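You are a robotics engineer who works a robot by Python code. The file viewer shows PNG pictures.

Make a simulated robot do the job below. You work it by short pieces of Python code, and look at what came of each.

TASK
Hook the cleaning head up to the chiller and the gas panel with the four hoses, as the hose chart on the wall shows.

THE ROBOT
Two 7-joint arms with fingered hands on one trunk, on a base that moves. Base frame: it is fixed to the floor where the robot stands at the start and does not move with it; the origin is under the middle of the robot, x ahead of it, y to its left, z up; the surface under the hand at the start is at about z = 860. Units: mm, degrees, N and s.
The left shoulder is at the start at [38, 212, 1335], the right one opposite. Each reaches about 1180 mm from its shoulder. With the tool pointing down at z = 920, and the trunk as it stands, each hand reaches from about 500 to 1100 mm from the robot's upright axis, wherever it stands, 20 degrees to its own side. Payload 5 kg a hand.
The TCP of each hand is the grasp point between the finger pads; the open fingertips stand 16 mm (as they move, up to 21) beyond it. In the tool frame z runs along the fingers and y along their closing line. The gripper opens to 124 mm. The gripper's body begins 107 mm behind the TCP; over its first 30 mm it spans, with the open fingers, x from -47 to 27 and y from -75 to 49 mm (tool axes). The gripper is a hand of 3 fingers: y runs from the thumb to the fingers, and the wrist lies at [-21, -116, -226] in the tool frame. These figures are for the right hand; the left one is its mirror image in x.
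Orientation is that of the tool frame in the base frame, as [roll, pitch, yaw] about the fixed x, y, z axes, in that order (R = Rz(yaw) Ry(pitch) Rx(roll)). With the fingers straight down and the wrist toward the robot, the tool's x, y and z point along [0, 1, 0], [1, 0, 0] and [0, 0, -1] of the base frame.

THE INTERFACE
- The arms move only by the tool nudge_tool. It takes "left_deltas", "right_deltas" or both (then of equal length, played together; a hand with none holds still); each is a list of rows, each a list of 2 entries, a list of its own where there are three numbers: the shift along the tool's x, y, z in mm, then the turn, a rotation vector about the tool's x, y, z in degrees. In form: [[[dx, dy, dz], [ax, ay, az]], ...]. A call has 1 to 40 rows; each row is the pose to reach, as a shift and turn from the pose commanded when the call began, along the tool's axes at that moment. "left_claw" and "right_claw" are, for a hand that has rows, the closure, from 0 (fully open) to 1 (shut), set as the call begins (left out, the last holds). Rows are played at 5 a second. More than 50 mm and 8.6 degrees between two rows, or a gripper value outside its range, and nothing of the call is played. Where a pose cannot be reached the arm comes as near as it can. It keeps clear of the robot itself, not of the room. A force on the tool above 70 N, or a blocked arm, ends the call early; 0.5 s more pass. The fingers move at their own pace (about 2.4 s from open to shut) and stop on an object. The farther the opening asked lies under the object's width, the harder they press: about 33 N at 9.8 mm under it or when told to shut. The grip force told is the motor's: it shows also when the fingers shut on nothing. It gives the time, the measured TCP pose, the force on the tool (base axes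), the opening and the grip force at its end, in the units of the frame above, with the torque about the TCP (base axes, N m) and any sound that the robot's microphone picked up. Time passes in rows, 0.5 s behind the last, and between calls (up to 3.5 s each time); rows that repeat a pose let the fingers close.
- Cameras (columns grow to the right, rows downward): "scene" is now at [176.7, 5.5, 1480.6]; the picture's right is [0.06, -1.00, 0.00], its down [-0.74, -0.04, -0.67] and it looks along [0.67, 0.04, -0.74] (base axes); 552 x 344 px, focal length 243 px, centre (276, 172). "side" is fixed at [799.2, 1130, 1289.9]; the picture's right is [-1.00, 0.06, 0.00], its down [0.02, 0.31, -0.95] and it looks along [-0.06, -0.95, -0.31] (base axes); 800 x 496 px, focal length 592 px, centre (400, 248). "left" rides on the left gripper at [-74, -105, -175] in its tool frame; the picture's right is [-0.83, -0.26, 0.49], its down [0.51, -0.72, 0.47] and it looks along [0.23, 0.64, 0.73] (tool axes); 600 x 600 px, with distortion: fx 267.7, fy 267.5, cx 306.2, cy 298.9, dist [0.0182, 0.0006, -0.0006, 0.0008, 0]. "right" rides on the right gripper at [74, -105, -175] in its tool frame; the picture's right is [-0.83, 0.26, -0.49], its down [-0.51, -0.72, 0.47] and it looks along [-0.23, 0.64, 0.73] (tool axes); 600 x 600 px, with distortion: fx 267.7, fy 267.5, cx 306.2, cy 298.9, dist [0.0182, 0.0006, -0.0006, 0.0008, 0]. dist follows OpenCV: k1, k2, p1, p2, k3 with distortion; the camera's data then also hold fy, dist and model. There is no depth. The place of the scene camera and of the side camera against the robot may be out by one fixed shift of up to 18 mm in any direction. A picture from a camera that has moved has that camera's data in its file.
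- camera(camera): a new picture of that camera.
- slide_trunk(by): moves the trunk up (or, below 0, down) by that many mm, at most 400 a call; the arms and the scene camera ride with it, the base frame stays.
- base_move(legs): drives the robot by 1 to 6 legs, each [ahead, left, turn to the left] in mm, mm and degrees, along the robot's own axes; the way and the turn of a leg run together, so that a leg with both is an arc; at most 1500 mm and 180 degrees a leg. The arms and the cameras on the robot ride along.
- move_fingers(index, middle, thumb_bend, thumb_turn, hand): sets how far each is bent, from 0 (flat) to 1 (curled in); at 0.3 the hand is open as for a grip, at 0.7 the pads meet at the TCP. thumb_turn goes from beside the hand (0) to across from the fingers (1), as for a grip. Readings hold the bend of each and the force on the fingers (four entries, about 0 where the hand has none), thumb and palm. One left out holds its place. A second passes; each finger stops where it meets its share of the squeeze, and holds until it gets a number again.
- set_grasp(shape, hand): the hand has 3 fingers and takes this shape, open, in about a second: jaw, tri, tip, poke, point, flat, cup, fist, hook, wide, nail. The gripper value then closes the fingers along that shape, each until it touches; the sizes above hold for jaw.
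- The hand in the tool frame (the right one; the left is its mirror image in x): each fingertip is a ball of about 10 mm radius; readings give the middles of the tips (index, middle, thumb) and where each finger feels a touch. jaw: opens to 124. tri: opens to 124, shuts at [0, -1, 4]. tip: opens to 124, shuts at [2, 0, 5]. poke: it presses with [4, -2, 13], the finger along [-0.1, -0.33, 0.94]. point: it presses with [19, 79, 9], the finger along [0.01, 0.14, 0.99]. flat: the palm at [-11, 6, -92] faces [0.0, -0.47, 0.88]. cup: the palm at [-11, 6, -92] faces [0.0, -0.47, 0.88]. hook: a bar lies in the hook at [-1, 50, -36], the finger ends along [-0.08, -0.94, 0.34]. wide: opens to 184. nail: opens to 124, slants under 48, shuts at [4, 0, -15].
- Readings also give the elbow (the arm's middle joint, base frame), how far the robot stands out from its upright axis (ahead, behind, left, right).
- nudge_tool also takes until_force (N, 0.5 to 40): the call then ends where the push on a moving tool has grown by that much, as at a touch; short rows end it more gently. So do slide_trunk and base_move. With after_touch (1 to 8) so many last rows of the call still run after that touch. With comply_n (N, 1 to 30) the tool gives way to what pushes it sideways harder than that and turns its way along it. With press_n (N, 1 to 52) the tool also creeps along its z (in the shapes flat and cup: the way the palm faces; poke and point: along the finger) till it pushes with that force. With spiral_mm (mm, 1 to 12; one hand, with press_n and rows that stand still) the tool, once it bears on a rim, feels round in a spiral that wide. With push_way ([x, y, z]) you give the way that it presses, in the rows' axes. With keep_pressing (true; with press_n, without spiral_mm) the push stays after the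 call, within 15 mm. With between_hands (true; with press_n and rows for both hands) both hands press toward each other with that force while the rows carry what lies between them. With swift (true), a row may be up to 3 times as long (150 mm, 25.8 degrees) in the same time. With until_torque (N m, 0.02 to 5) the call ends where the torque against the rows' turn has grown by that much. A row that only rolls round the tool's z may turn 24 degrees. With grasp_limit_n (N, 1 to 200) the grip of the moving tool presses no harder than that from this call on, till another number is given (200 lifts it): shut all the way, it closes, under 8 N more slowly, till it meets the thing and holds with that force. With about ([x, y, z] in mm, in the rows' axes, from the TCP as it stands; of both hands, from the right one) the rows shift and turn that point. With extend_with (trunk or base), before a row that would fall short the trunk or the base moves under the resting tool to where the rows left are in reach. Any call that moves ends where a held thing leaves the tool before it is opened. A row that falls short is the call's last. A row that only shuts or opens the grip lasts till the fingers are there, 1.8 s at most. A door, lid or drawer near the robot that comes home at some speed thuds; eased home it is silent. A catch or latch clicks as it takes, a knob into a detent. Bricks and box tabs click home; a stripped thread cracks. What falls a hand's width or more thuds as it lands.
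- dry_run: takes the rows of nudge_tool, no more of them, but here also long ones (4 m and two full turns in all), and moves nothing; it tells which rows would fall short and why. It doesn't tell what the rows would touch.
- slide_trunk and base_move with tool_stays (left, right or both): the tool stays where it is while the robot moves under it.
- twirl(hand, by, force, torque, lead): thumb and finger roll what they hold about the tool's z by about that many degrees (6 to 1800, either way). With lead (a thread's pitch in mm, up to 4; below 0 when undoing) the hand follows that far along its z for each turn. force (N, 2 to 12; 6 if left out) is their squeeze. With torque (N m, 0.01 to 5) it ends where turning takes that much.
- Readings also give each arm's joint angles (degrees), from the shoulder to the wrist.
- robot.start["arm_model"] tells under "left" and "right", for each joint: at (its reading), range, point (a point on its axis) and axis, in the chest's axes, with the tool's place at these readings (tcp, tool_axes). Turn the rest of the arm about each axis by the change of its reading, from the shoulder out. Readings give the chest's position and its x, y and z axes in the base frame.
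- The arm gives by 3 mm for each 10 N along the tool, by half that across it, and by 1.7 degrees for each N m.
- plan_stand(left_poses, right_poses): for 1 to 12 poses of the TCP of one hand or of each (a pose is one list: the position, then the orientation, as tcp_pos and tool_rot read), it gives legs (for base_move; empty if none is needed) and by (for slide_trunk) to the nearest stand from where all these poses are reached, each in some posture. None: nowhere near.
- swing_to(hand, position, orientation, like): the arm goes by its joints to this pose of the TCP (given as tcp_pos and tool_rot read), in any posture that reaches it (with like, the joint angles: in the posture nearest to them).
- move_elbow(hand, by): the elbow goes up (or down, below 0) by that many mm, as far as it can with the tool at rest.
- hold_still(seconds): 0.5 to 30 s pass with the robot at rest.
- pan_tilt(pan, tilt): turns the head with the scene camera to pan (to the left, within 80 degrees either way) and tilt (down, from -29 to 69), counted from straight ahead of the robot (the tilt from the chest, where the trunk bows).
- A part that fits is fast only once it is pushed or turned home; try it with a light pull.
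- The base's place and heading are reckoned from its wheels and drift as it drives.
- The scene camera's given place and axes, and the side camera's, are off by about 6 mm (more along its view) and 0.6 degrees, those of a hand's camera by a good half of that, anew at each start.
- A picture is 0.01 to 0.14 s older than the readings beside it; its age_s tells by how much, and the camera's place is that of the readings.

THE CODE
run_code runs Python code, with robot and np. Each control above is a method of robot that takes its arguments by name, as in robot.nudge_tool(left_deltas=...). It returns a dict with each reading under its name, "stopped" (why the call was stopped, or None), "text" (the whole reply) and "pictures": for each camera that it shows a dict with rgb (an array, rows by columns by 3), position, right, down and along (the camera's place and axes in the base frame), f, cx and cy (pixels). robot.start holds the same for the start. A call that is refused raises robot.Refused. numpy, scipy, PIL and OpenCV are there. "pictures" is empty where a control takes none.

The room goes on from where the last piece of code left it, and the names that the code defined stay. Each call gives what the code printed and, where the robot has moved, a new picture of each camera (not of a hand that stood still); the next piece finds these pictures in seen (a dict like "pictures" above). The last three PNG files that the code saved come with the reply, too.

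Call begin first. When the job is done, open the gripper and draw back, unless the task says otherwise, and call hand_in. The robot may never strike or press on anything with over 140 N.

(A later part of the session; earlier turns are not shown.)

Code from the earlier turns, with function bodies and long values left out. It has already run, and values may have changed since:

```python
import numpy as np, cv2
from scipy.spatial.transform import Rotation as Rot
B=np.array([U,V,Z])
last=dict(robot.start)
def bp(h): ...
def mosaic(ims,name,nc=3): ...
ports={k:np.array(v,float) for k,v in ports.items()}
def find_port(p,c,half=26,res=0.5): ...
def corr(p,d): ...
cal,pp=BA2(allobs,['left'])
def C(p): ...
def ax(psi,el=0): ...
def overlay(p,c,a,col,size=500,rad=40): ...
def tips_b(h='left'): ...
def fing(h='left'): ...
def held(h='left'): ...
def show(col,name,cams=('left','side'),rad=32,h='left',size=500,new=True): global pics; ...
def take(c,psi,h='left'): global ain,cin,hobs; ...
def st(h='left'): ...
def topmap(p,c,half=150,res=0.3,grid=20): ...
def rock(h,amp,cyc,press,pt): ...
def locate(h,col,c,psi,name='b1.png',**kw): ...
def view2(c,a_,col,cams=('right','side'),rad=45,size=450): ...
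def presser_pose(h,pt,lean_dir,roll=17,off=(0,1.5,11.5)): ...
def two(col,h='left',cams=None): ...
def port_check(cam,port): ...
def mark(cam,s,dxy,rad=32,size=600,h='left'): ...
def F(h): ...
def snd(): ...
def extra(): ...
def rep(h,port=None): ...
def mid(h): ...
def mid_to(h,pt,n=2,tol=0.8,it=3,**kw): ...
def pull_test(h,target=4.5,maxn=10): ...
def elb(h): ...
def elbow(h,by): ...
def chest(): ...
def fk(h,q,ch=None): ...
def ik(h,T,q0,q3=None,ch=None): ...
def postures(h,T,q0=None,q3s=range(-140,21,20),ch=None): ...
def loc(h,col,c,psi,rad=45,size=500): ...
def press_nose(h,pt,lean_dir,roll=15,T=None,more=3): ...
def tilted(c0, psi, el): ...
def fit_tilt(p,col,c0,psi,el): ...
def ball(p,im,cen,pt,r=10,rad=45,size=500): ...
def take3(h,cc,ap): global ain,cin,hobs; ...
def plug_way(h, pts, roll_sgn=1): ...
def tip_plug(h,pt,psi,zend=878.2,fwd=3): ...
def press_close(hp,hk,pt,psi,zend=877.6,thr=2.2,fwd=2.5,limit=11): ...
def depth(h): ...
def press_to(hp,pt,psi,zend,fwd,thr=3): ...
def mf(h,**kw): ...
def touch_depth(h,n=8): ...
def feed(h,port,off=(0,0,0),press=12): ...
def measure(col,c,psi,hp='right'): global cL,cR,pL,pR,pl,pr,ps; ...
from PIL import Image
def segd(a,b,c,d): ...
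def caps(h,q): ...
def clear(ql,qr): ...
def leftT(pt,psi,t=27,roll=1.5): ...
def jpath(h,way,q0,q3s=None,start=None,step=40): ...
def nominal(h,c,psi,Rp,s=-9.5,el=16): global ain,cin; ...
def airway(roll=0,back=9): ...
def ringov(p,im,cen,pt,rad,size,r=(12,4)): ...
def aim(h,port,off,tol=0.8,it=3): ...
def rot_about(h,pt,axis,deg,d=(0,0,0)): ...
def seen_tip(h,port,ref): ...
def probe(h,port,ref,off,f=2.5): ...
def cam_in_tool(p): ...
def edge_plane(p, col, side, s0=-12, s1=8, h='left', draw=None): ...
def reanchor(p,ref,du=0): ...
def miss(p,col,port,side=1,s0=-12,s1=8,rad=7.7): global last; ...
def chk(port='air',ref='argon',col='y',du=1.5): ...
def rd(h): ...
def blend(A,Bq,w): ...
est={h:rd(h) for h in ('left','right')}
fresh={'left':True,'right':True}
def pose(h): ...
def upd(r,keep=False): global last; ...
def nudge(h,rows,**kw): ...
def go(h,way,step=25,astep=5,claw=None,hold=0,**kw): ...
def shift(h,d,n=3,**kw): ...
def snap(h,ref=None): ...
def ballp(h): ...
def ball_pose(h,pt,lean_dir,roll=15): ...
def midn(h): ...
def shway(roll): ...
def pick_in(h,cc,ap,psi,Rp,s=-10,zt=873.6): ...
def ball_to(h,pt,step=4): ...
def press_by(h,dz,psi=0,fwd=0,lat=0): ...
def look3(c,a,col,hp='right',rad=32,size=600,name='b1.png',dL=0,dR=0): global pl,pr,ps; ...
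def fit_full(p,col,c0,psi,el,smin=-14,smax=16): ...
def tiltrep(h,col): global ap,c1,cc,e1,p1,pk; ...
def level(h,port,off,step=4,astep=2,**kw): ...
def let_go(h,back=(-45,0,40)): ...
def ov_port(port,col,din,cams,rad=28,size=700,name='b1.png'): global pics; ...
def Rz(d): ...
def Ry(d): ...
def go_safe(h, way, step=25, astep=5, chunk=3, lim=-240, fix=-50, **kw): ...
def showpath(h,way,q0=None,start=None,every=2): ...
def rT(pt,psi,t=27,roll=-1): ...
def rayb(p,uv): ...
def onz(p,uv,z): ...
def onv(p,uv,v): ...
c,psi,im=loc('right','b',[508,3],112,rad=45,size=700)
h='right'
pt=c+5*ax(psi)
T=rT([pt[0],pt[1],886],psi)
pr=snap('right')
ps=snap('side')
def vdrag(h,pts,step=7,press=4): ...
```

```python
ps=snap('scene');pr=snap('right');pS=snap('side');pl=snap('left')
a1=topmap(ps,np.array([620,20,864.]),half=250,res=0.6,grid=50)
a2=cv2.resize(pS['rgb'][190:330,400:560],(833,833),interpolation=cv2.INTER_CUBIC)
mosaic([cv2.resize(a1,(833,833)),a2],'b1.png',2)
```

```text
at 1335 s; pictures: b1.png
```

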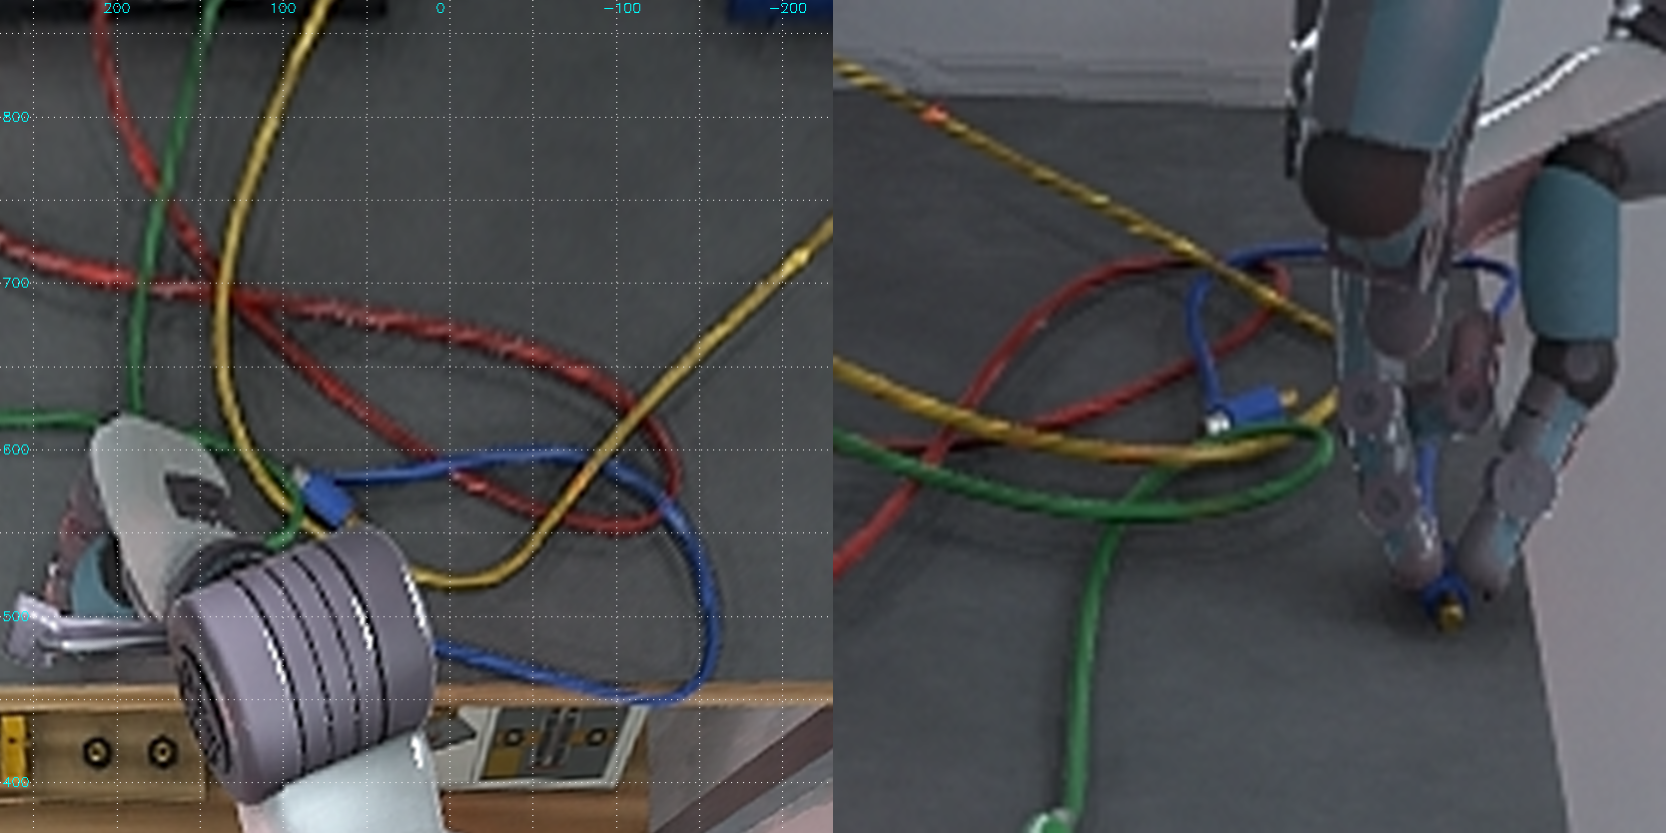

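```python
vdrag(h,[([525,310],75),([548,400],75)])
ps=snap('scene');pS=snap('side');pr=snap('right')
a1=topmap(ps,np.array([620,120,864.]),half=250,res=0.6,grid=50)
a2=cv2.resize(pS['rgb'][190:350,400:560],(833,833),interpolation=cv2.INTER_CUBIC)
mosaic([cv2.resize(a1,(833,833)),a2],'b1.png',2)
```

```text
STOPPED stopped in row 6 (left hand): the arm was blocked; the commanded pose is now the measured one
right uvz [509.5 253.5 883.1] F [-0.7  0.5  2.7] w 6.8 gf 5.1 elb [ 17.  -3. 858.] j [11, -6, -28, 126, -10, -78, 41] t 1336.3
tips [[3.4, 10.5, 4.8], [-12.2, -3.3, -69.2], [1.4, -11.2, 3.7]] ff [2.3, 0.0, 0.0, 0.1, 2.2, 0.1] w 6.8 gf 5.1 ['right_touch: [[0.0, 4.9, 9.1], -, [-1.9, -4.5, 9.0]]']
[509.8 257.5 880.4]
at 1337 s; hardest press of base, trunk or arm so far: 90 N; pictures: scene, right, side, b1.png
```

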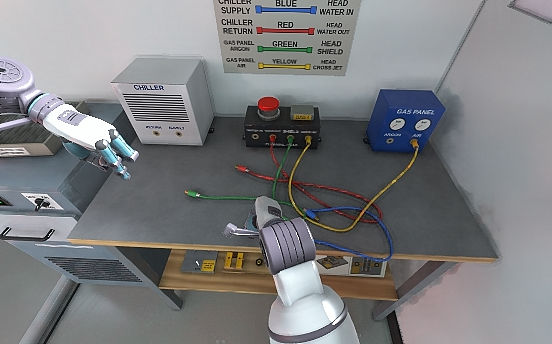

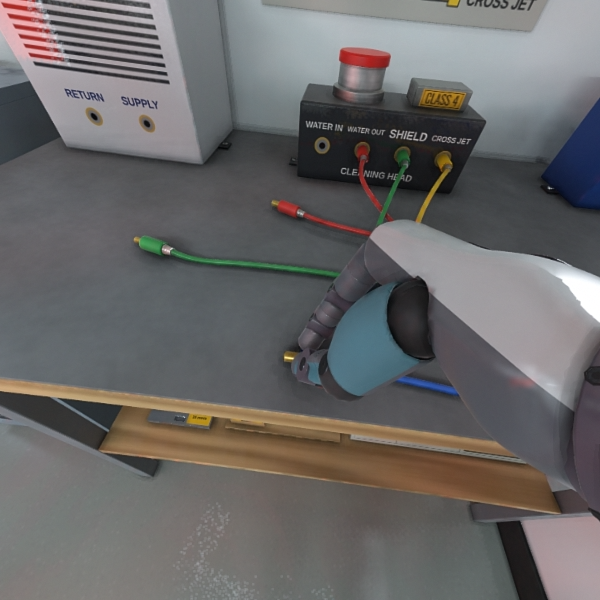

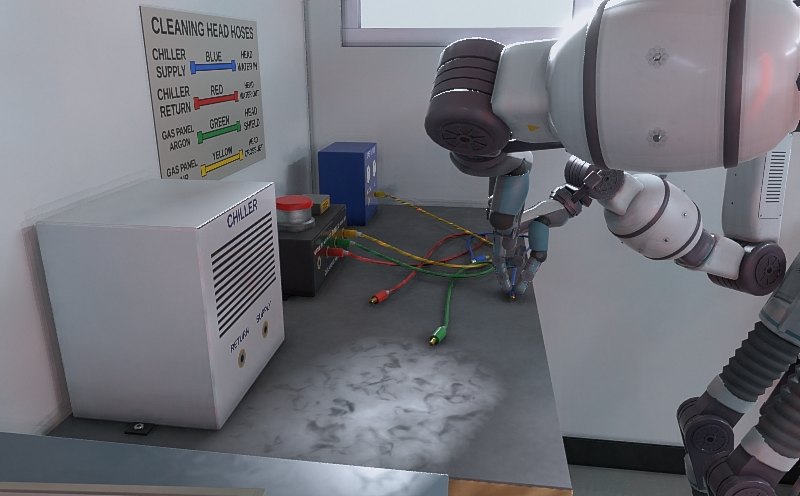

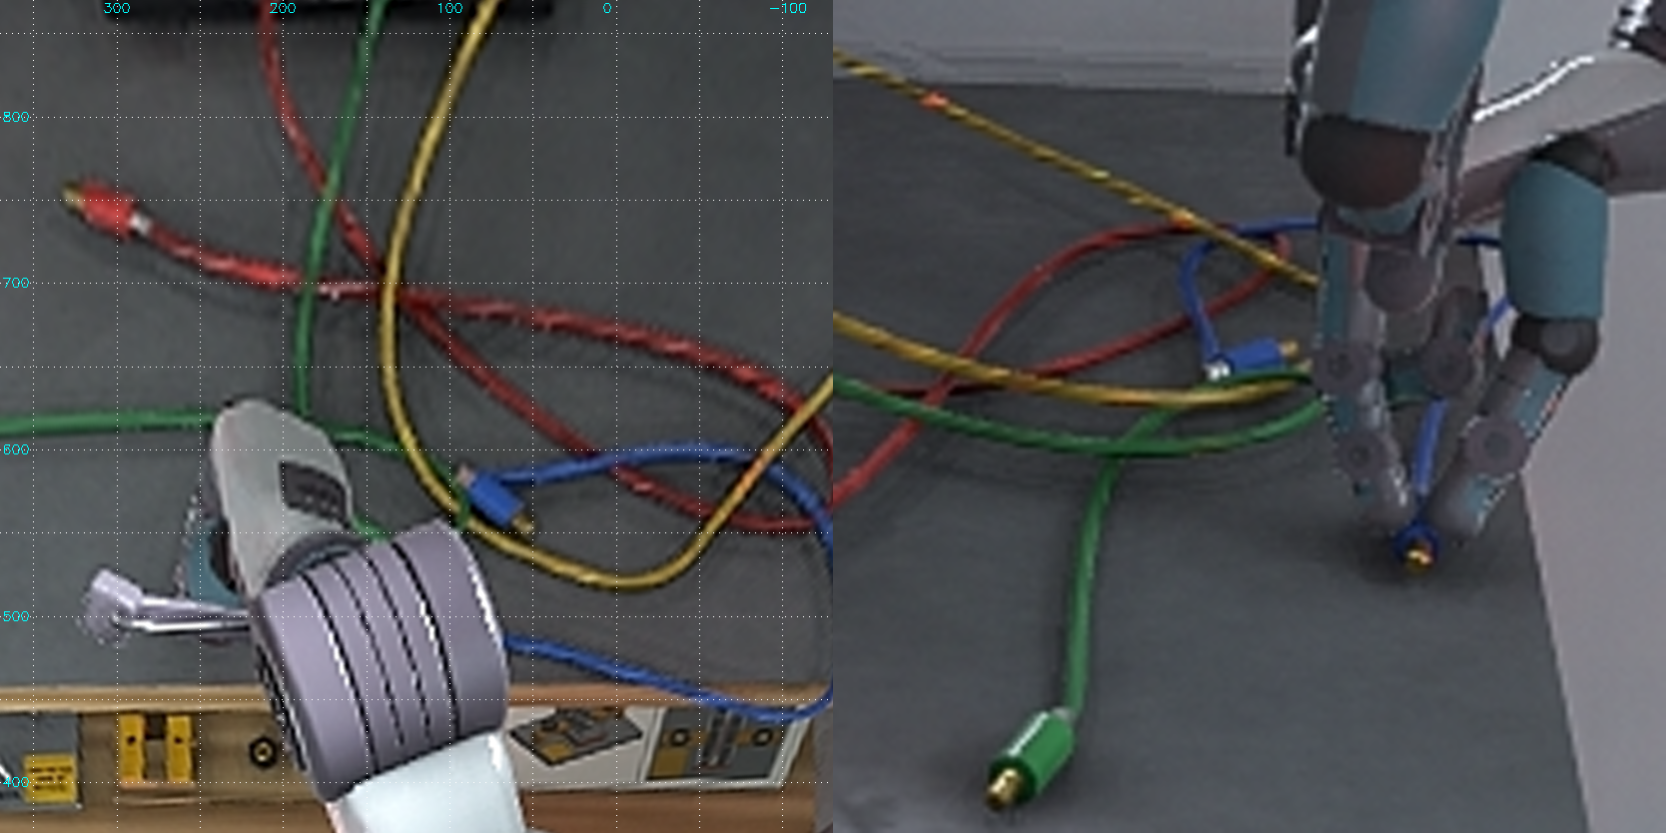

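```python
print(last['text'][-900:])
cb2,ab2=held(h);print(cb2,ab2)
shift(h,[0,-22,10],n=0,step=8);st(h)
print(last['text'][-400:])
postures(h,bp(h),q3s=range(-70,-19,10))
```

```text
taken
[511.4 252.  868.9] [ 0.1  1.  -0. ]
right uvz [508.7 231.5 893.1] F [ 0.1 -0.3  0.5] w 5.5 gf 0.1 elb [ 46. -63. 855.] j [14, 2, -30, 128, -6, -81, 47] t 1341.6
the right forearm leant on something, up to 47 N
trunk travel left (down, up): [-519.0, 45.0]
robot x, y, heading: [18.9, 149.3, -11.6]
stands out: [641.0, 260.0, 748.0, 298.0]
chest position: [38.7, 143.3, 1339.3]
chest axes: [[0.9403, -0.189, -0.2831], [0.1971, 0.9804, 0.0003], [0.2775, -0.0561, 0.9591]]
head pan, tilt: [3.3, 47.5]
hardest press of base, trunk or arm so far: 90 N
stops so far: 3
[51, 32, -70, 128, 7, -81, 97] err 0.0 elb [ 279. -292.  994.] wr [ 372.  132. 1083.]
[42, 29, -60, 128, 4, -82, 87] err 0.0 elb [ 230. -266.  948.] wr [ 372.  132. 1083.]
[32, 23, -50, 128, 1, -82, 76] err 0.0 elb [ 174. -223.  905.] wr [ 372.  132. 1083.]
[23, 14, -40, 128, -2, -82, 63] err 0.0 elb [ 111. -157.  870.] wr [ 372.  132. 1083.]
[14, 1, -30, 128, -6, -81, 47] err 0.0 elb [ 43. -58. 854.] wr [ 372.  132. 1083.]
[6, -16, -20, 128, -11, -78, 26] err 0.0 elb [-17.  78. 877.] wr [ 372.  132. 1083.]
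at 1342 s; hardest press of base, trunk or arm so far: 90 N; pictures: scene, right, side
```

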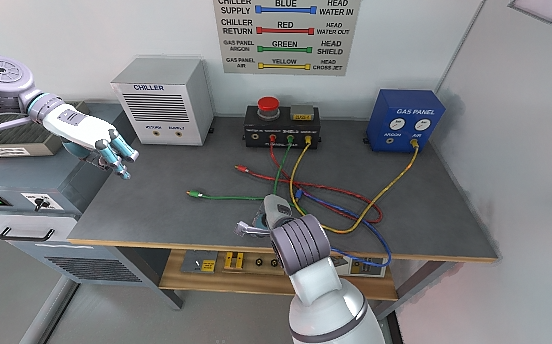

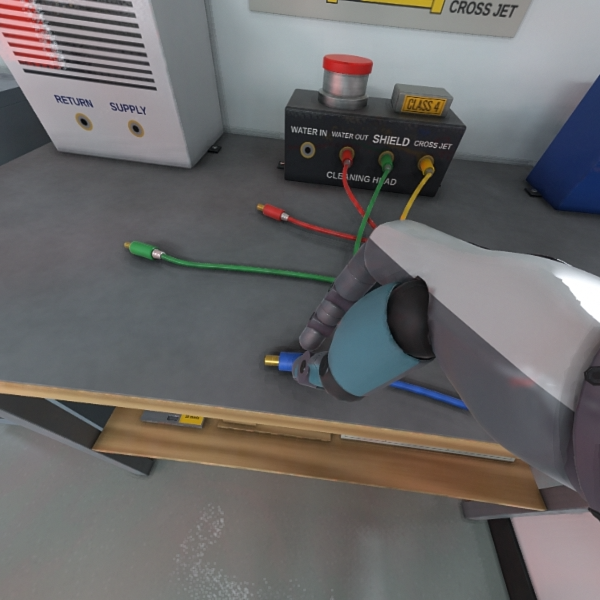

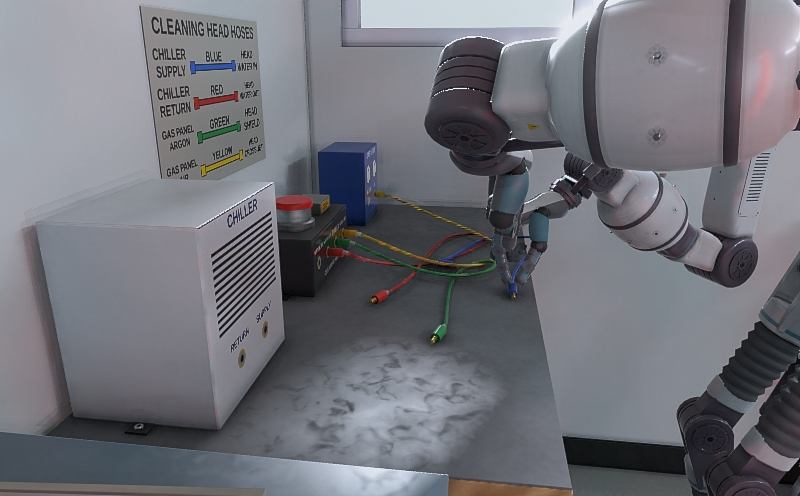

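```python
elbow('right',45);print(last['text'][-330:])
ps=snap('scene');pS=snap('side');pr=snap('right')
a1=topmap(ps,np.array([600,50,864.]),half=250,res=0.6,grid=50)
a2=cv2.resize(pS['rgb'][190:350,400:560],(833,833),interpolation=cv2.INTER_CUBIC)
mosaic([cv2.resize(a1,(833,833)),a2],'b1.png',2)
```

```text
right uvz [508.7 231.5 893.1] F [ 0.4  1.  -0.6] w 6.0 gf 0.0 elb [ 159. -210.  898.] j [30, 21, -48, 128, 0, -82, 74] t 1343.2
n, up): [-519.0, 45.0]
robot x, y, heading: [18.9, 149.4, -11.6]
stands out: [640.0, 260.0, 749.0, 447.0]
chest position: [38.6, 144.1, 1339.2]
chest axes: [[0.9402, -0.1891, -0.2834], [0.1971, 0.9804, -0.0002], [0.2779, -0.0556, 0.959]]
head pan, tilt: [3.3, 47.5]
hardest press of base, trunk or arm so far: 90 N
stops so far: 3
at 1343 s; hardest press of base, trunk or arm so far: 90 N; pictures: scene, side, b1.png
```

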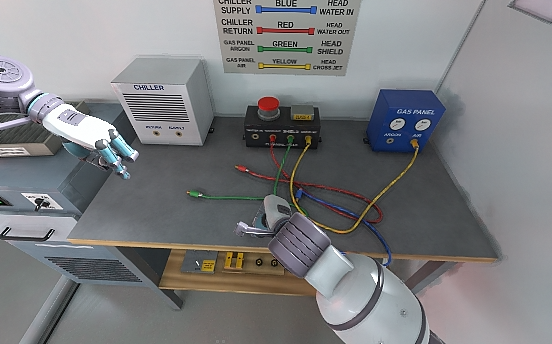

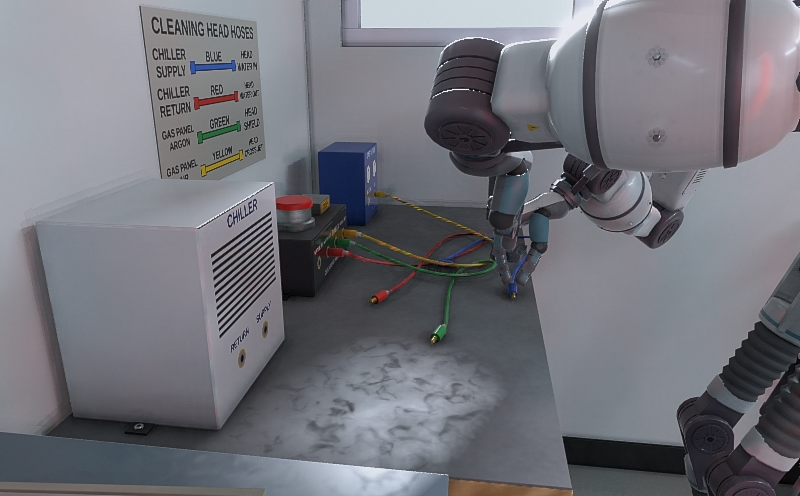

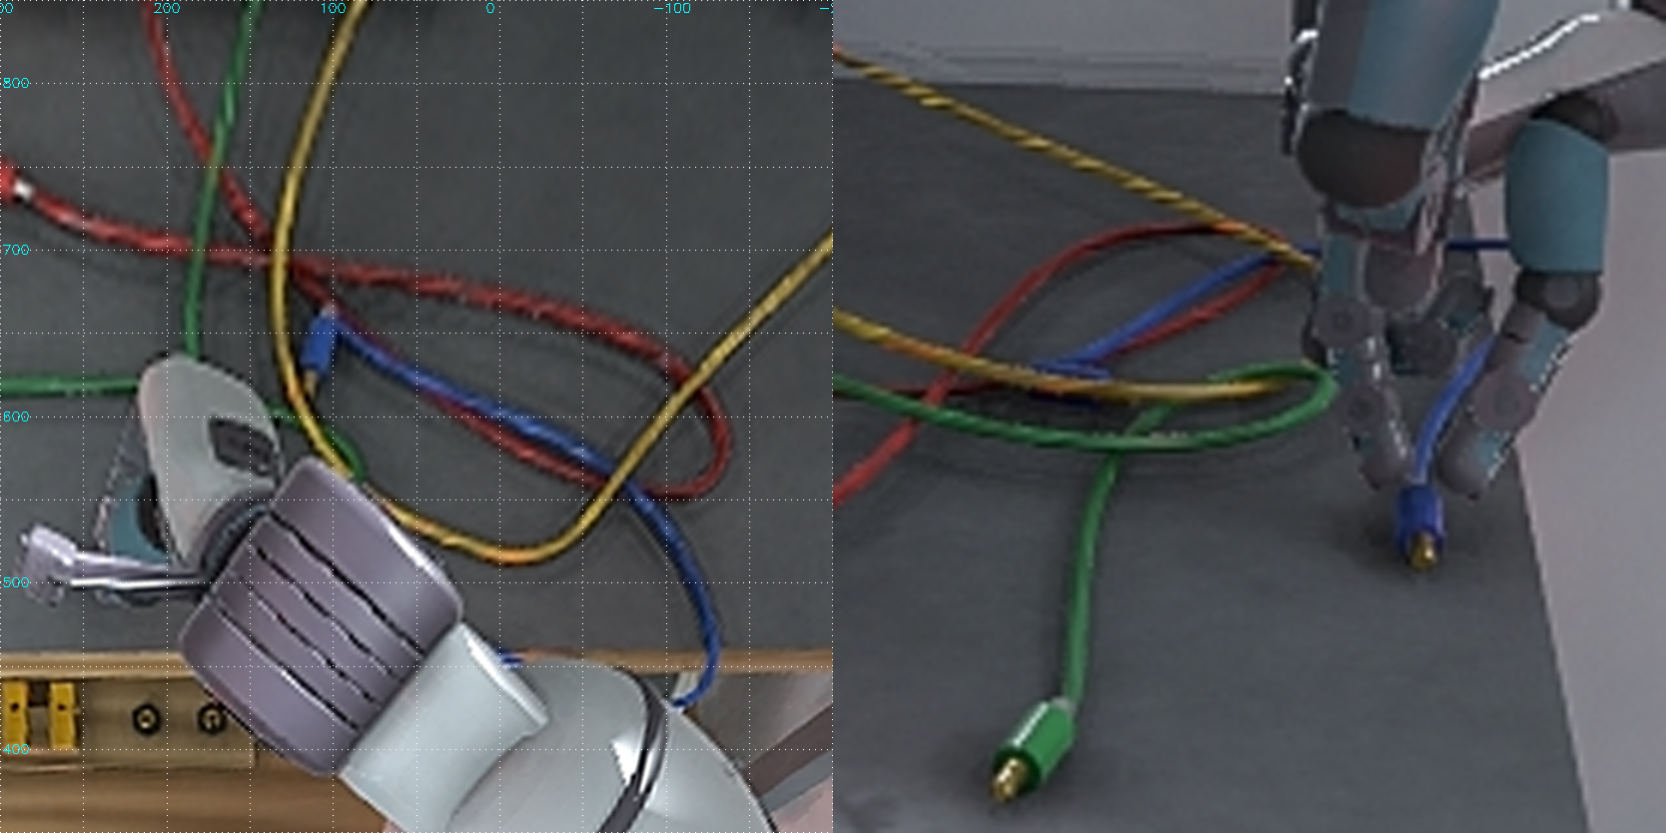

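```python
def axis_uv():
    x,y,hd=last['robot x, y, heading'];return (B@np.array([x,y,0]))[:2]
def margins(h,q):
    pts=fk(h,q)[2];e,w=pts[3],pts[5];o=axis_uv();seg=[e+(w-e)*t for t in np.linspace(0,1,7)]
    hip=min(np.linalg.norm(s[:2]-o) for s in seg[:4])-200
    wall=min(s[1] for s in seg[:6])+305
    ben=min(np.hypot(max(0,463-s[0]),max(0,s[2]-860)) for s in seg[:6])-110
    return dict(hip=round(hip),wall=round(wall),bench=round(ben))
def guard(h,rows):
    p0,R0=bp(h);q=np.array(last[h+'_joint angles'],float);m0=margins(h,q);pa=p0;Ra=R0
    for i,(d,a) in enumerate(rows):
        T=(p0+R0@np.array(d),R0@Rot.from_rotvec(np.radians(a)).as_matrix())
        if i<len(rows)-1 and np.linalg.norm(T[0]-pa)<25 and Rot.from_matrix(Ra.T@T[1]).magnitude()<0.1: continue
        q,e=ik(h,T,q);pa,Ra=T;m=margins(h,q)
        for k in m:
            if m[k]<0 and m[k]<m0[k]-3: raise RuntimeError('guard %s row %d %s elbow %s'%(h,i,m,fk(h,q)[2][3].round()))
if 'nudge_raw' not in globals(): nudge_raw=nudge
def nudge(h,rows,**kw):
    guard(h,rows);r=nudge_raw(h,rows,**kw)
    for l in r['text'].split('\n'):
        if 'leant' in l or 'blocked' in l: print('!!!',l)
    return r
print(margins('right',last['right_joint angles']),margins('left',last['left_joint angles']),axis_uv())
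def vseat(h,c,psi,s=0,Tf=None,press=4):
    Tf=Tf or (rT if h=='right' else None);pt=np.array(c)+s*ax(psi)
    go(h,[Tf([pt[0],pt[1],897],psi)],step=15,claw=0.955,grasp_limit_n=6)
    go(h,[Tf([pt[0],pt[1],886],psi)],step=5,hold=2)
    shift(h,[0,0,-10],n=0,step=2,until_force=2);take(c,psi,h)
    shift(h,[0,0,0],n=4,press_n=press,way=[0,0,-1]);fing(h);print(mid(h),pt,F(h))
shift(h,[40,-25,15],n=0,step=15)
c,psi,im=loc('right','b',[510,250],90,rad=45,size=600);Image.fromarray(im).save('b2.png')
out=showpath('right',[rT([c[0],c[1],880],psi),rT([540,340,880],75),rT([560,450,880],80)])
```

```text
{'hip': 133, 'wall': 94, 'bench': 119} {'hip': 492, 'wall': 1026, 'bench': 283} [-10.5 150.2]
right sees [511.3 243.6 868. ] 92.4 0.097
[33, 23, -46, 126, 7, -79, 71] 0.0 tcp [529. 224. 894.] elb [ 179. -225.  907.] wr [ 400.  115. 1084.]
[32, 17, -50, 124, 0, -81, 73] 0.0 tcp [520. 273. 883.] elb [ 177. -177.  891.] wr [ 386.  168. 1073.]
[33, 6, -53, 116, -14, -88, 82] 0.0 tcp [539. 337. 883.] elb [186. -83. 880.] wr [ 387.  262. 1073.]
[36, -1, -56, 108, -14, -86, 81] 0.0 tcp [552. 410. 883.] elb [211. -28. 891.] wr [ 405.  326. 1073.]
[38, -4, -57, 103, -14, -84, 81] 0.0 tcp [559. 447. 883.] elb [223.  -1. 899.] wr [ 414.  359. 1073.]
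at 1344 s; hardest press of base, trunk or arm so far: 90 N; pictures: scene, right, side, b2.png
```

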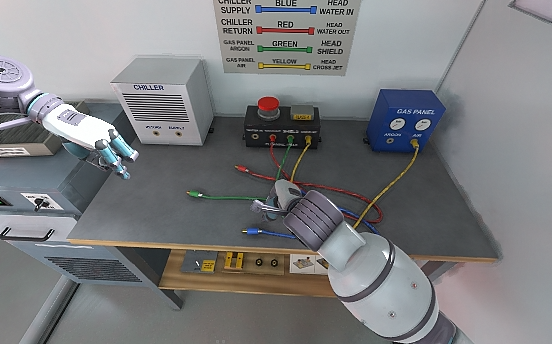

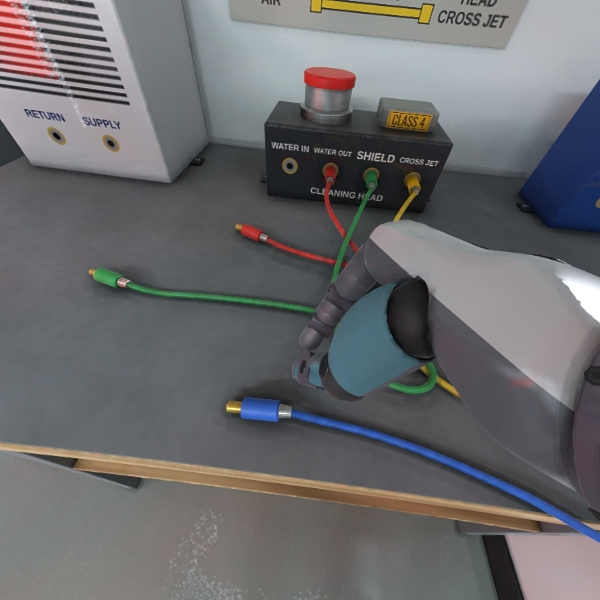

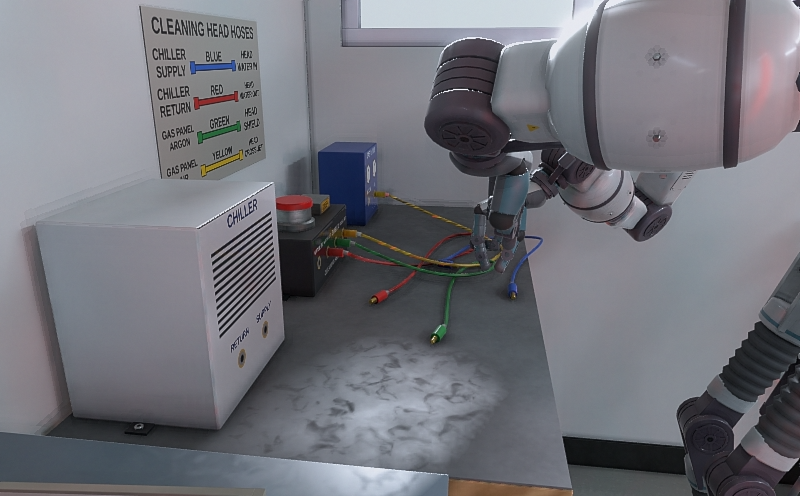

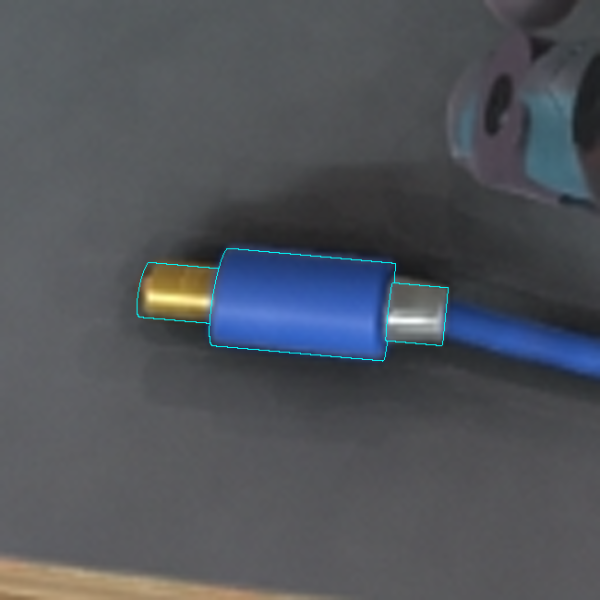

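```python
vseat(h,c,psi,s=2)
vdrag(h,[([540,330],75),([556,430],80)])
ps=snap('scene');pS=snap('side');pr=snap('right')
a1=topmap(ps,np.array([600,120,864.]),half=250,res=0.6,grid=50)
a2=cv2.resize(pS['rgb'][190:350,400:560],(833,833),interpolation=cv2.INTER_CUBIC)
mosaic([cv2.resize(a1,(833,833)),a2],'b1.png',2)
```

```text
STOPPED stopped in row 5 (right hand): the force on the tool changed by as much as was asked; the commanded pose now l
cin [-4.6  1.6 12.9] [0.888, -0.078, 0.454]
tips [[3.3, 12.9, 5.2], [-11.9, -3.5, -56.0], [0.5, -14.6, 4.0]] ff [2.3, 0.0, 0.1, 0.1, 1.8, 0.0] w 7.1 gf 0.0 ['right_touch: [[0.6, 7.0, 9.7], -, [-2.0, -5.8, 7.8]]']
[508.9 246.  878.1] [511.2 245.6 868. ] [0.1 0.3 2.8]
right uvz [554.1 427.5 881. ] F [ 0.  -1.1  4. ] w 4.1 gf 0.2 elb [204.  -9. 889.] j [35, -3, -54, 106, -15, -84, 78] t 1356.9
tips [[3.3, 12.9, 5.2], [-11.9, -3.5, -56.0], [0.5, -14.6, 4.0]] ff [4.2, 0.0, 0.1, 0.1, 4.2, 0.0] w 4.1 gf 0.2 ['right_touch: [[0.0, 6.9, 9.2], -, [-0.9, -6.4, 8.0]]']
[554.3 431.4 877.8]
at 1357 s; hardest press of base, trunk or arm so far: 90 N; pictures: scene, right, side, b1.png
```

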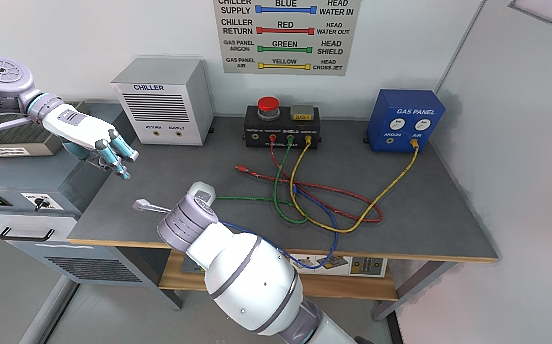

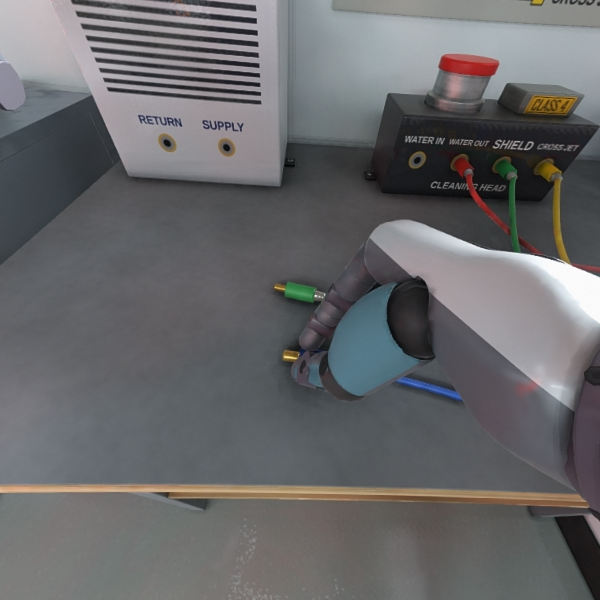

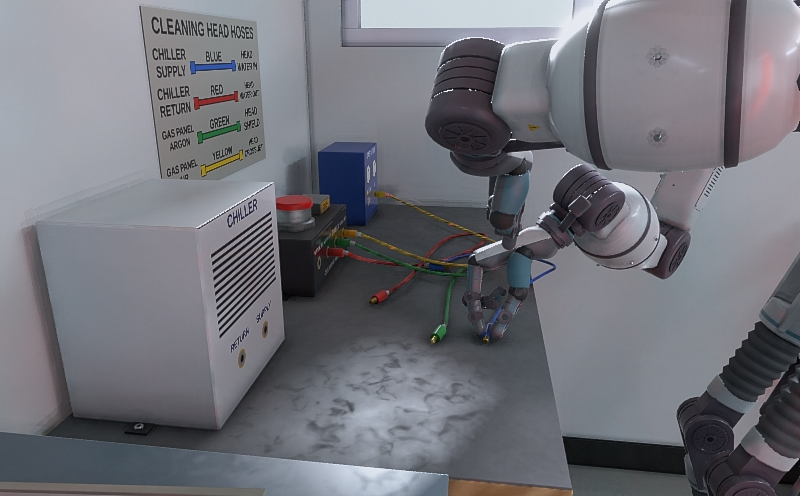

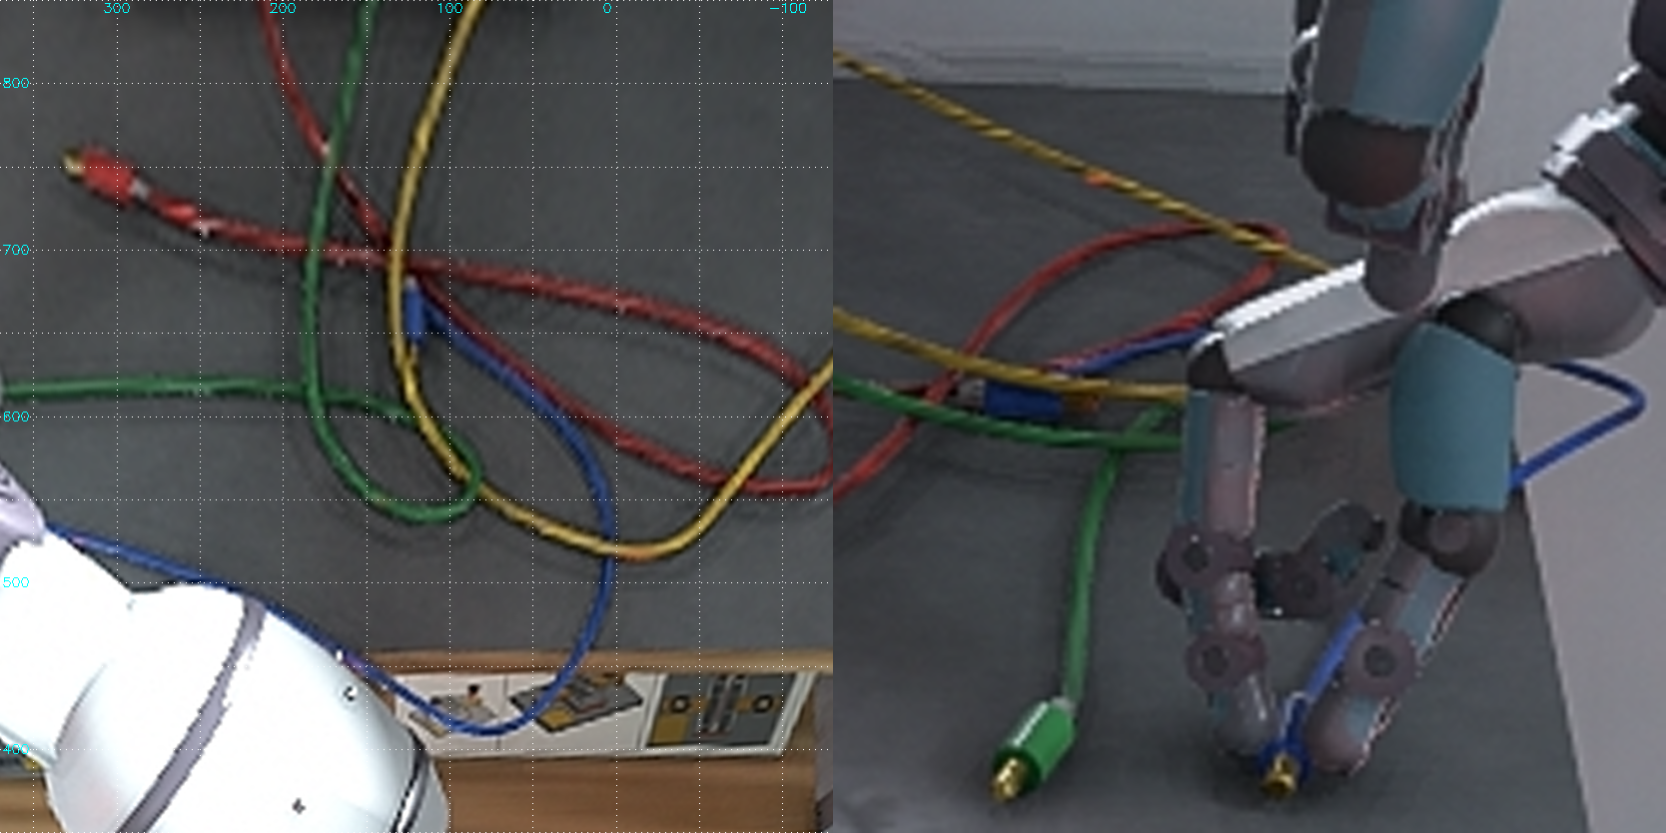

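```python
print(clear(last['left_joint angles'],last['right_joint angles']))
pL_,RL_=bp('left')
o=showpath('left',[(np.array([560,790,1090.]),RL_)],every=3)
o2=showpath('right',[rT([556,520,878],88),rT([552,630,878],90)],every=1)
print(clear(o[-1][0],o2[-1][0]),margins('right',o2[-1][0]))
```

```text
62.46419135348248
[87, 79, -77, 94, 138, -80, -89] 0.0 tcp [ 544.  572. 1060.] elb [ 155.  821. 1298.] wr [ 587.  737. 1249.]
[88, 79, -77, 80, 139, -92, -97] 0.0 tcp [ 552.  681. 1075.] elb [ 155.  822. 1302.] wr [ 595.  846. 1264.]
[91, 75, -76, 61, 136, -105, -106] 0.0 tcp [ 560.  790. 1090.] elb [ 184.  813. 1300.] wr [ 603.  955. 1279.]
[91, 75, -76, 61, 136, -105, -106] 0.0 tcp [ 560.  790. 1090.] elb [ 184.  813. 1300.] wr [ 603.  955. 1279.]
[37, -5, -55, 103, -14, -82, 77] 0.0 tcp [554. 457. 881.] elb [211.   9. 895.] wr [ 413.  362. 1071.]
[38, -7, -56, 99, -13, -81, 76] 0.0 tcp [555. 487. 881.] elb [220.  27. 903.] wr [ 419.  386. 1071.]
[39, -10, -57, 96, -11, -79, 75] 0.0 tcp [555. 517. 881.] elb [229.  45. 911.] wr [ 424.  409. 1071.]
[41, -13, -58, 91, -12, -78, 76] 0.0 tcp [554. 554. 881.] elb [233.  73. 921.] wr [ 424.  445. 1071.]
[42, -17, -59, 86, -13, -76, 77] 0.0 tcp [553. 590. 881.] elb [237. 102. 934.] wr [ 424.  480. 1071.]
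[43, -20, -60, 81, -14, -74, 78] 0.0 tcp [551. 627. 881.] elb [242. 130. 949.] wr [ 424.  515. 1071.]
[43, -20, -60, 81, -14, -74, 78] 0.0 tcp [551. 627. 881.] elb [242. 130. 949.] wr [ 424.  515. 1071.]
135.84061672130926 {'hip': 53, 'wall': 435, 'bench': 87}
at 1357 s; hardest press of base, trunk or arm so far: 90 N; pictures: none, as the robot has not moved
```

```python
def base_to(v,u=-10.5,**kw):
    o=axis_uv();hd=np.radians(last['robot x, y, heading'][2]);d=B.T@np.array([u-o[0],v-o[1],0])
    leg=[float(d[0]*np.cos(hd)+d[1]*np.sin(hd)),float(-d[0]*np.sin(hd)+d[1]*np.cos(hd)),0.]
    r=upd(robot.base_move(legs=[leg],**kw))
    for k in est: est[k]=rd(k);fresh[k]=True
    print('leg',np.round(leg),r['stopped'],axis_uv(),last['robot x, y, heading'],[l for l in r['text'].split('\n') if 'leant' in l or 'press' in l]);st('left');st('right')
shift('right',[0,0,25],n=0,step=10)
go('left',[(np.array([550,660,1090.]),RL_)],step=30)
elbow('right',-15) if False else None
o=axis_uv()
# posture of the right arm if the tool stays while the base goes 300 left
p_,R_=bp('right');out=showpath('right',[(p_+[0,-300,0],R_)],every=2)
```

```text
[39, 2, -56, 111, -9, -88, 81] 0.0 tcp [553. 391. 905.] elb [233. -55. 899.] wr [ 408.  302. 1094.]
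[37, 10, -52, 118, -5, -87, 79] 0.0 tcp [553. 316. 905.] elb [ 218. -120.  895.] wr [ 408.  227. 1094.]
[35, 18, -48, 124, 0, -85, 78] 0.0 tcp [553. 241. 905.] elb [ 198. -187.  901.] wr [ 408.  152. 1094.]
[32, 26, -43, 128, 6, -81, 77] 0.0 tcp [553. 166. 905.] elb [ 174. -255.  918.] wr [ 408.   77. 1094.]
[31, 31, -40, 129, 9, -79, 76] 0.0 tcp [553. 128. 905.] elb [ 160. -288.  930.] wr [ 408.   40. 1094.]
at 1363 s; hardest press of base, trunk or arm so far: 90 N; pictures: scene, right, left, side
```

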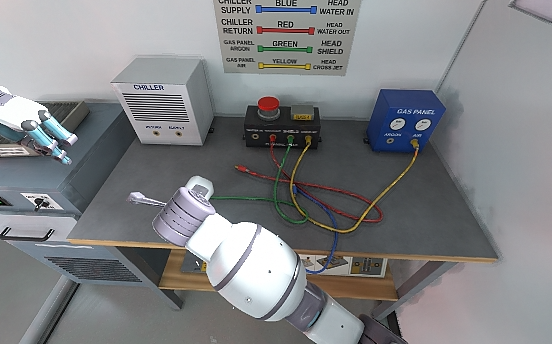

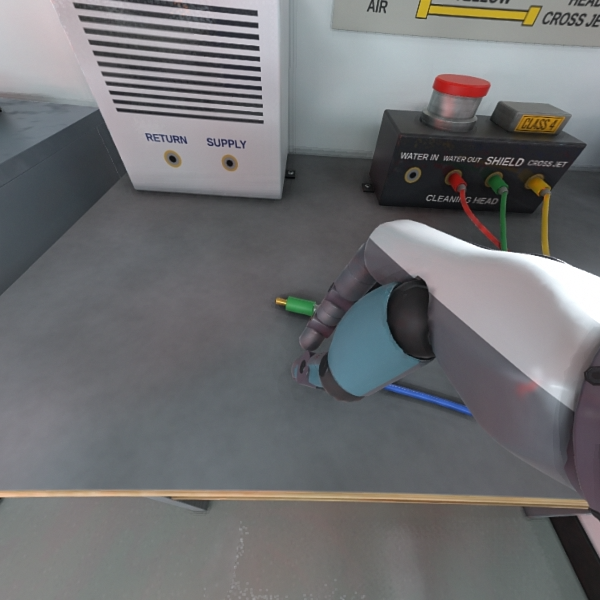

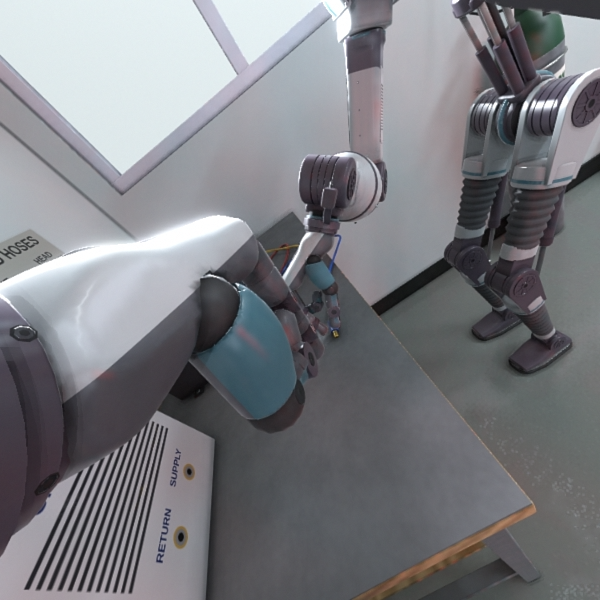

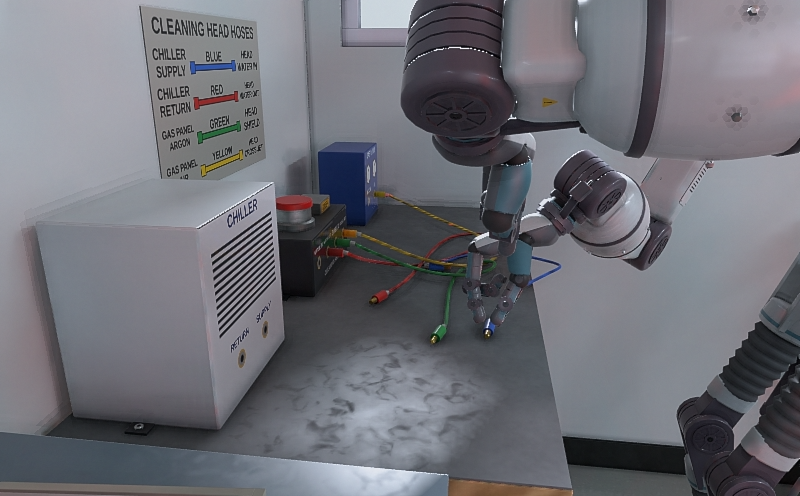

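```python
base_to(450,tool_stays='right')
pr=snap('right')
for k in ('sup','ret','win'):
    uv,c_,s=find_port(C(pr),ports[k],25);print(k,c_-ports[k],round(s,2))
```

```text
leg [ -2. 300.   0.] None [-12.7 443.8] [73.7, 437.8, -11.5] ['hardest press of base, trunk or arm so far: 90 N']
left uvz [ 548.8  949.6 1090. ] F [0.1 0.4 0.8] w 0.0 gf 0.1 elb [ 149. 1114. 1304.] j [87, 80, -73, 84, 138, -90, -94] t 1369.8
right uvz [553.6 416.9 901.2] F [0.1 0.1 0.4] w 5.8 gf 0.0 elb [160.   1. 931.] j [31, 31, -40, 129, 9, -79, 76] t 1369.8
sup [ 0.  -6.3  0.3] 0.94
ret [ 0.  -6.4  0.4] 0.94
win [ 0.  -6.2  0.2] 0.93
at 1370 s; hardest press of base, trunk or arm so far: 90 N; pictures: scene, right, left, side
```

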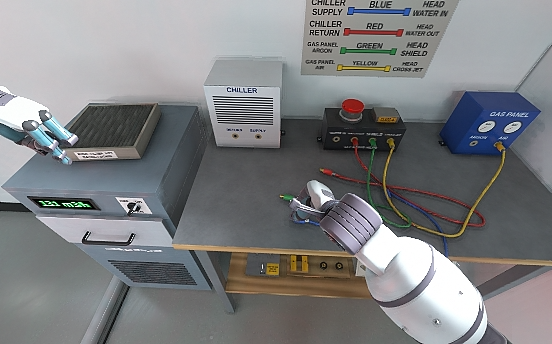

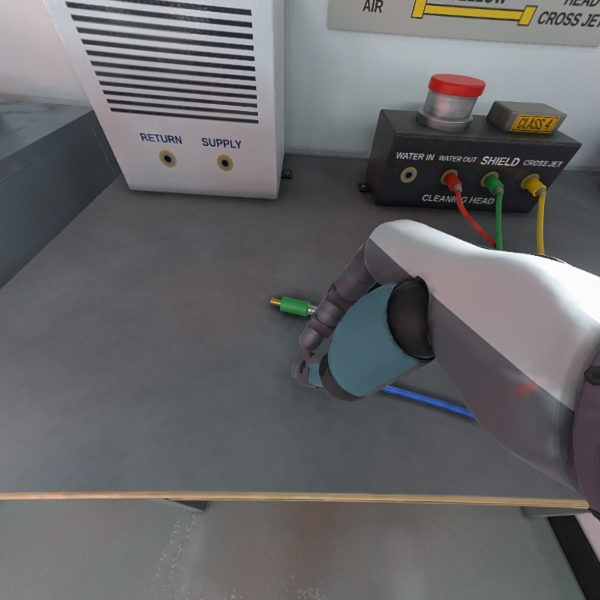

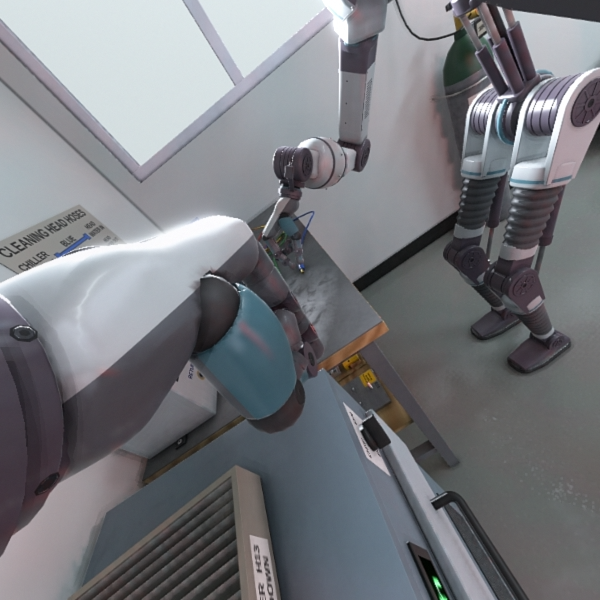

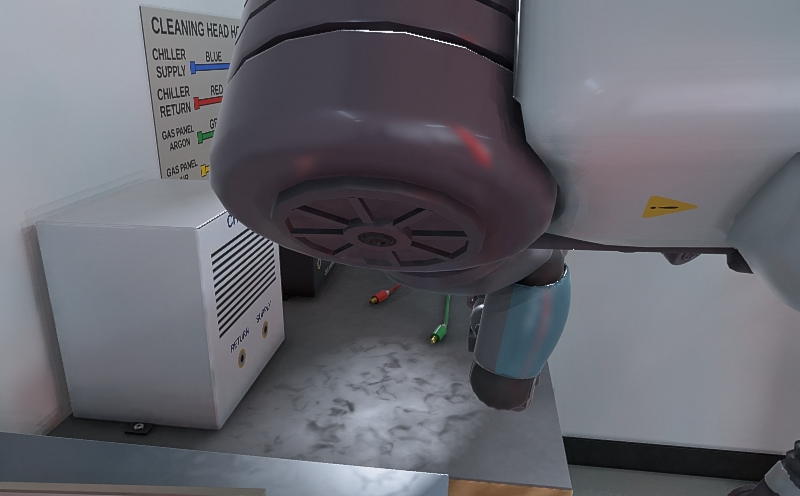

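```python
ports0={k:v.copy() for k,v in ports.items()}
DR=np.zeros(3)
def reloc(p,names):
    global DR
    ds=[]
    for k in names:
        uv,c_,s=find_port(C(p),ports[k],25);o=B@np.array(C(p)['position']);d=c_-o;q=o+d*(ports0[k][2]-o[2])/d[2]
        print(k,(q-ports0[k]).round(1),round(s,2))
        if s>0.7: ds.append(q-ports0[k])
    DR=np.mean(ds,0)
    for k in ports: ports[k]=ports0[k]+DR
reloc(pr,('sup','ret','win'));print(DR)
```

```text
sup [ 0.8 -6.1  0. ] 0.94
ret [ 1. -6.  0.] 0.94
win [ 0.5 -6.4  0. ] 0.93
[ 0.7 -6.1  0. ]
at 1370 s; hardest press of base, trunk or arm so far: 90 N; pictures: none, as the robot has not moved
```

```python
def C(p):
    q=corr(p,cal[p['name']]) if p['name'] in cal else p
    if p['name']=='side': q=dict(q);q['position']=np.array(q['position'])+B.T@DR
    return q
h='right'
shift(h,[35,-20,5],n=0,step=15)
c,psi,im=loc('right','b',[555,420],80,rad=45,size=500);Image.fromarray(im).save('b2.png')
vseat(h,c,psi,s=2)
vdrag(h,[([556,520],88),([553,680],90)],step=8)
ps=snap('scene')
Image.fromarray(topmap(ps,np.array([620,350,864.]),half=420,res=0.7,grid=50)).save('b1.png')
```

```text
right sees [551.5 401.4 868. ] 84.6 0.095
STOPPED stopped in row 5 (right hand): the force on the tool changed by as much as was asked; the commanded pose now l
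cin [-7.1 -1.2 12.7] [0.888, -0.08, 0.453]
tips [[2.5, 13.9, 6.0], [-11.9, -3.5, -56.0], [-0.1, -14.0, 4.1]] ff [2.3, 0.0, 0.0, 0.0, 1.4, 0.1] w 4.9 gf 0.1 ['right_touch: [[0.1, 6.7, 10.0], -, [-1.8, -6.9, 8.1]]']
[551.1 404.7 877.2] [551.7 403.4 868. ] [-0.   0.2  2.1]
right uvz [554.1 680.9 880.2] F [ 1.3 -0.5  2.5] w 6.7 gf 0.1 elb [218. 221. 894.] j [37, 4, -53, 110, -3, -79, 71] t 1385.7
tips [[2.9, 12.9, 4.5], [-11.9, -3.5, -56.0], [-0.1, -14.0, 4.1]] ff [3.9, 0.1, 0.0, 0.1, 2.8, 0.0] w 6.7 gf 0.1 ['right_touch: [[-0.1, 7.4, 8.3], -, [-2.2, -6.5, 7.4]]']
[553.8 684.1 877. ]
at 1386 s; hardest press of base, trunk or arm so far: 90 N; pictures: scene, right, side, b2.png, b1.png
```

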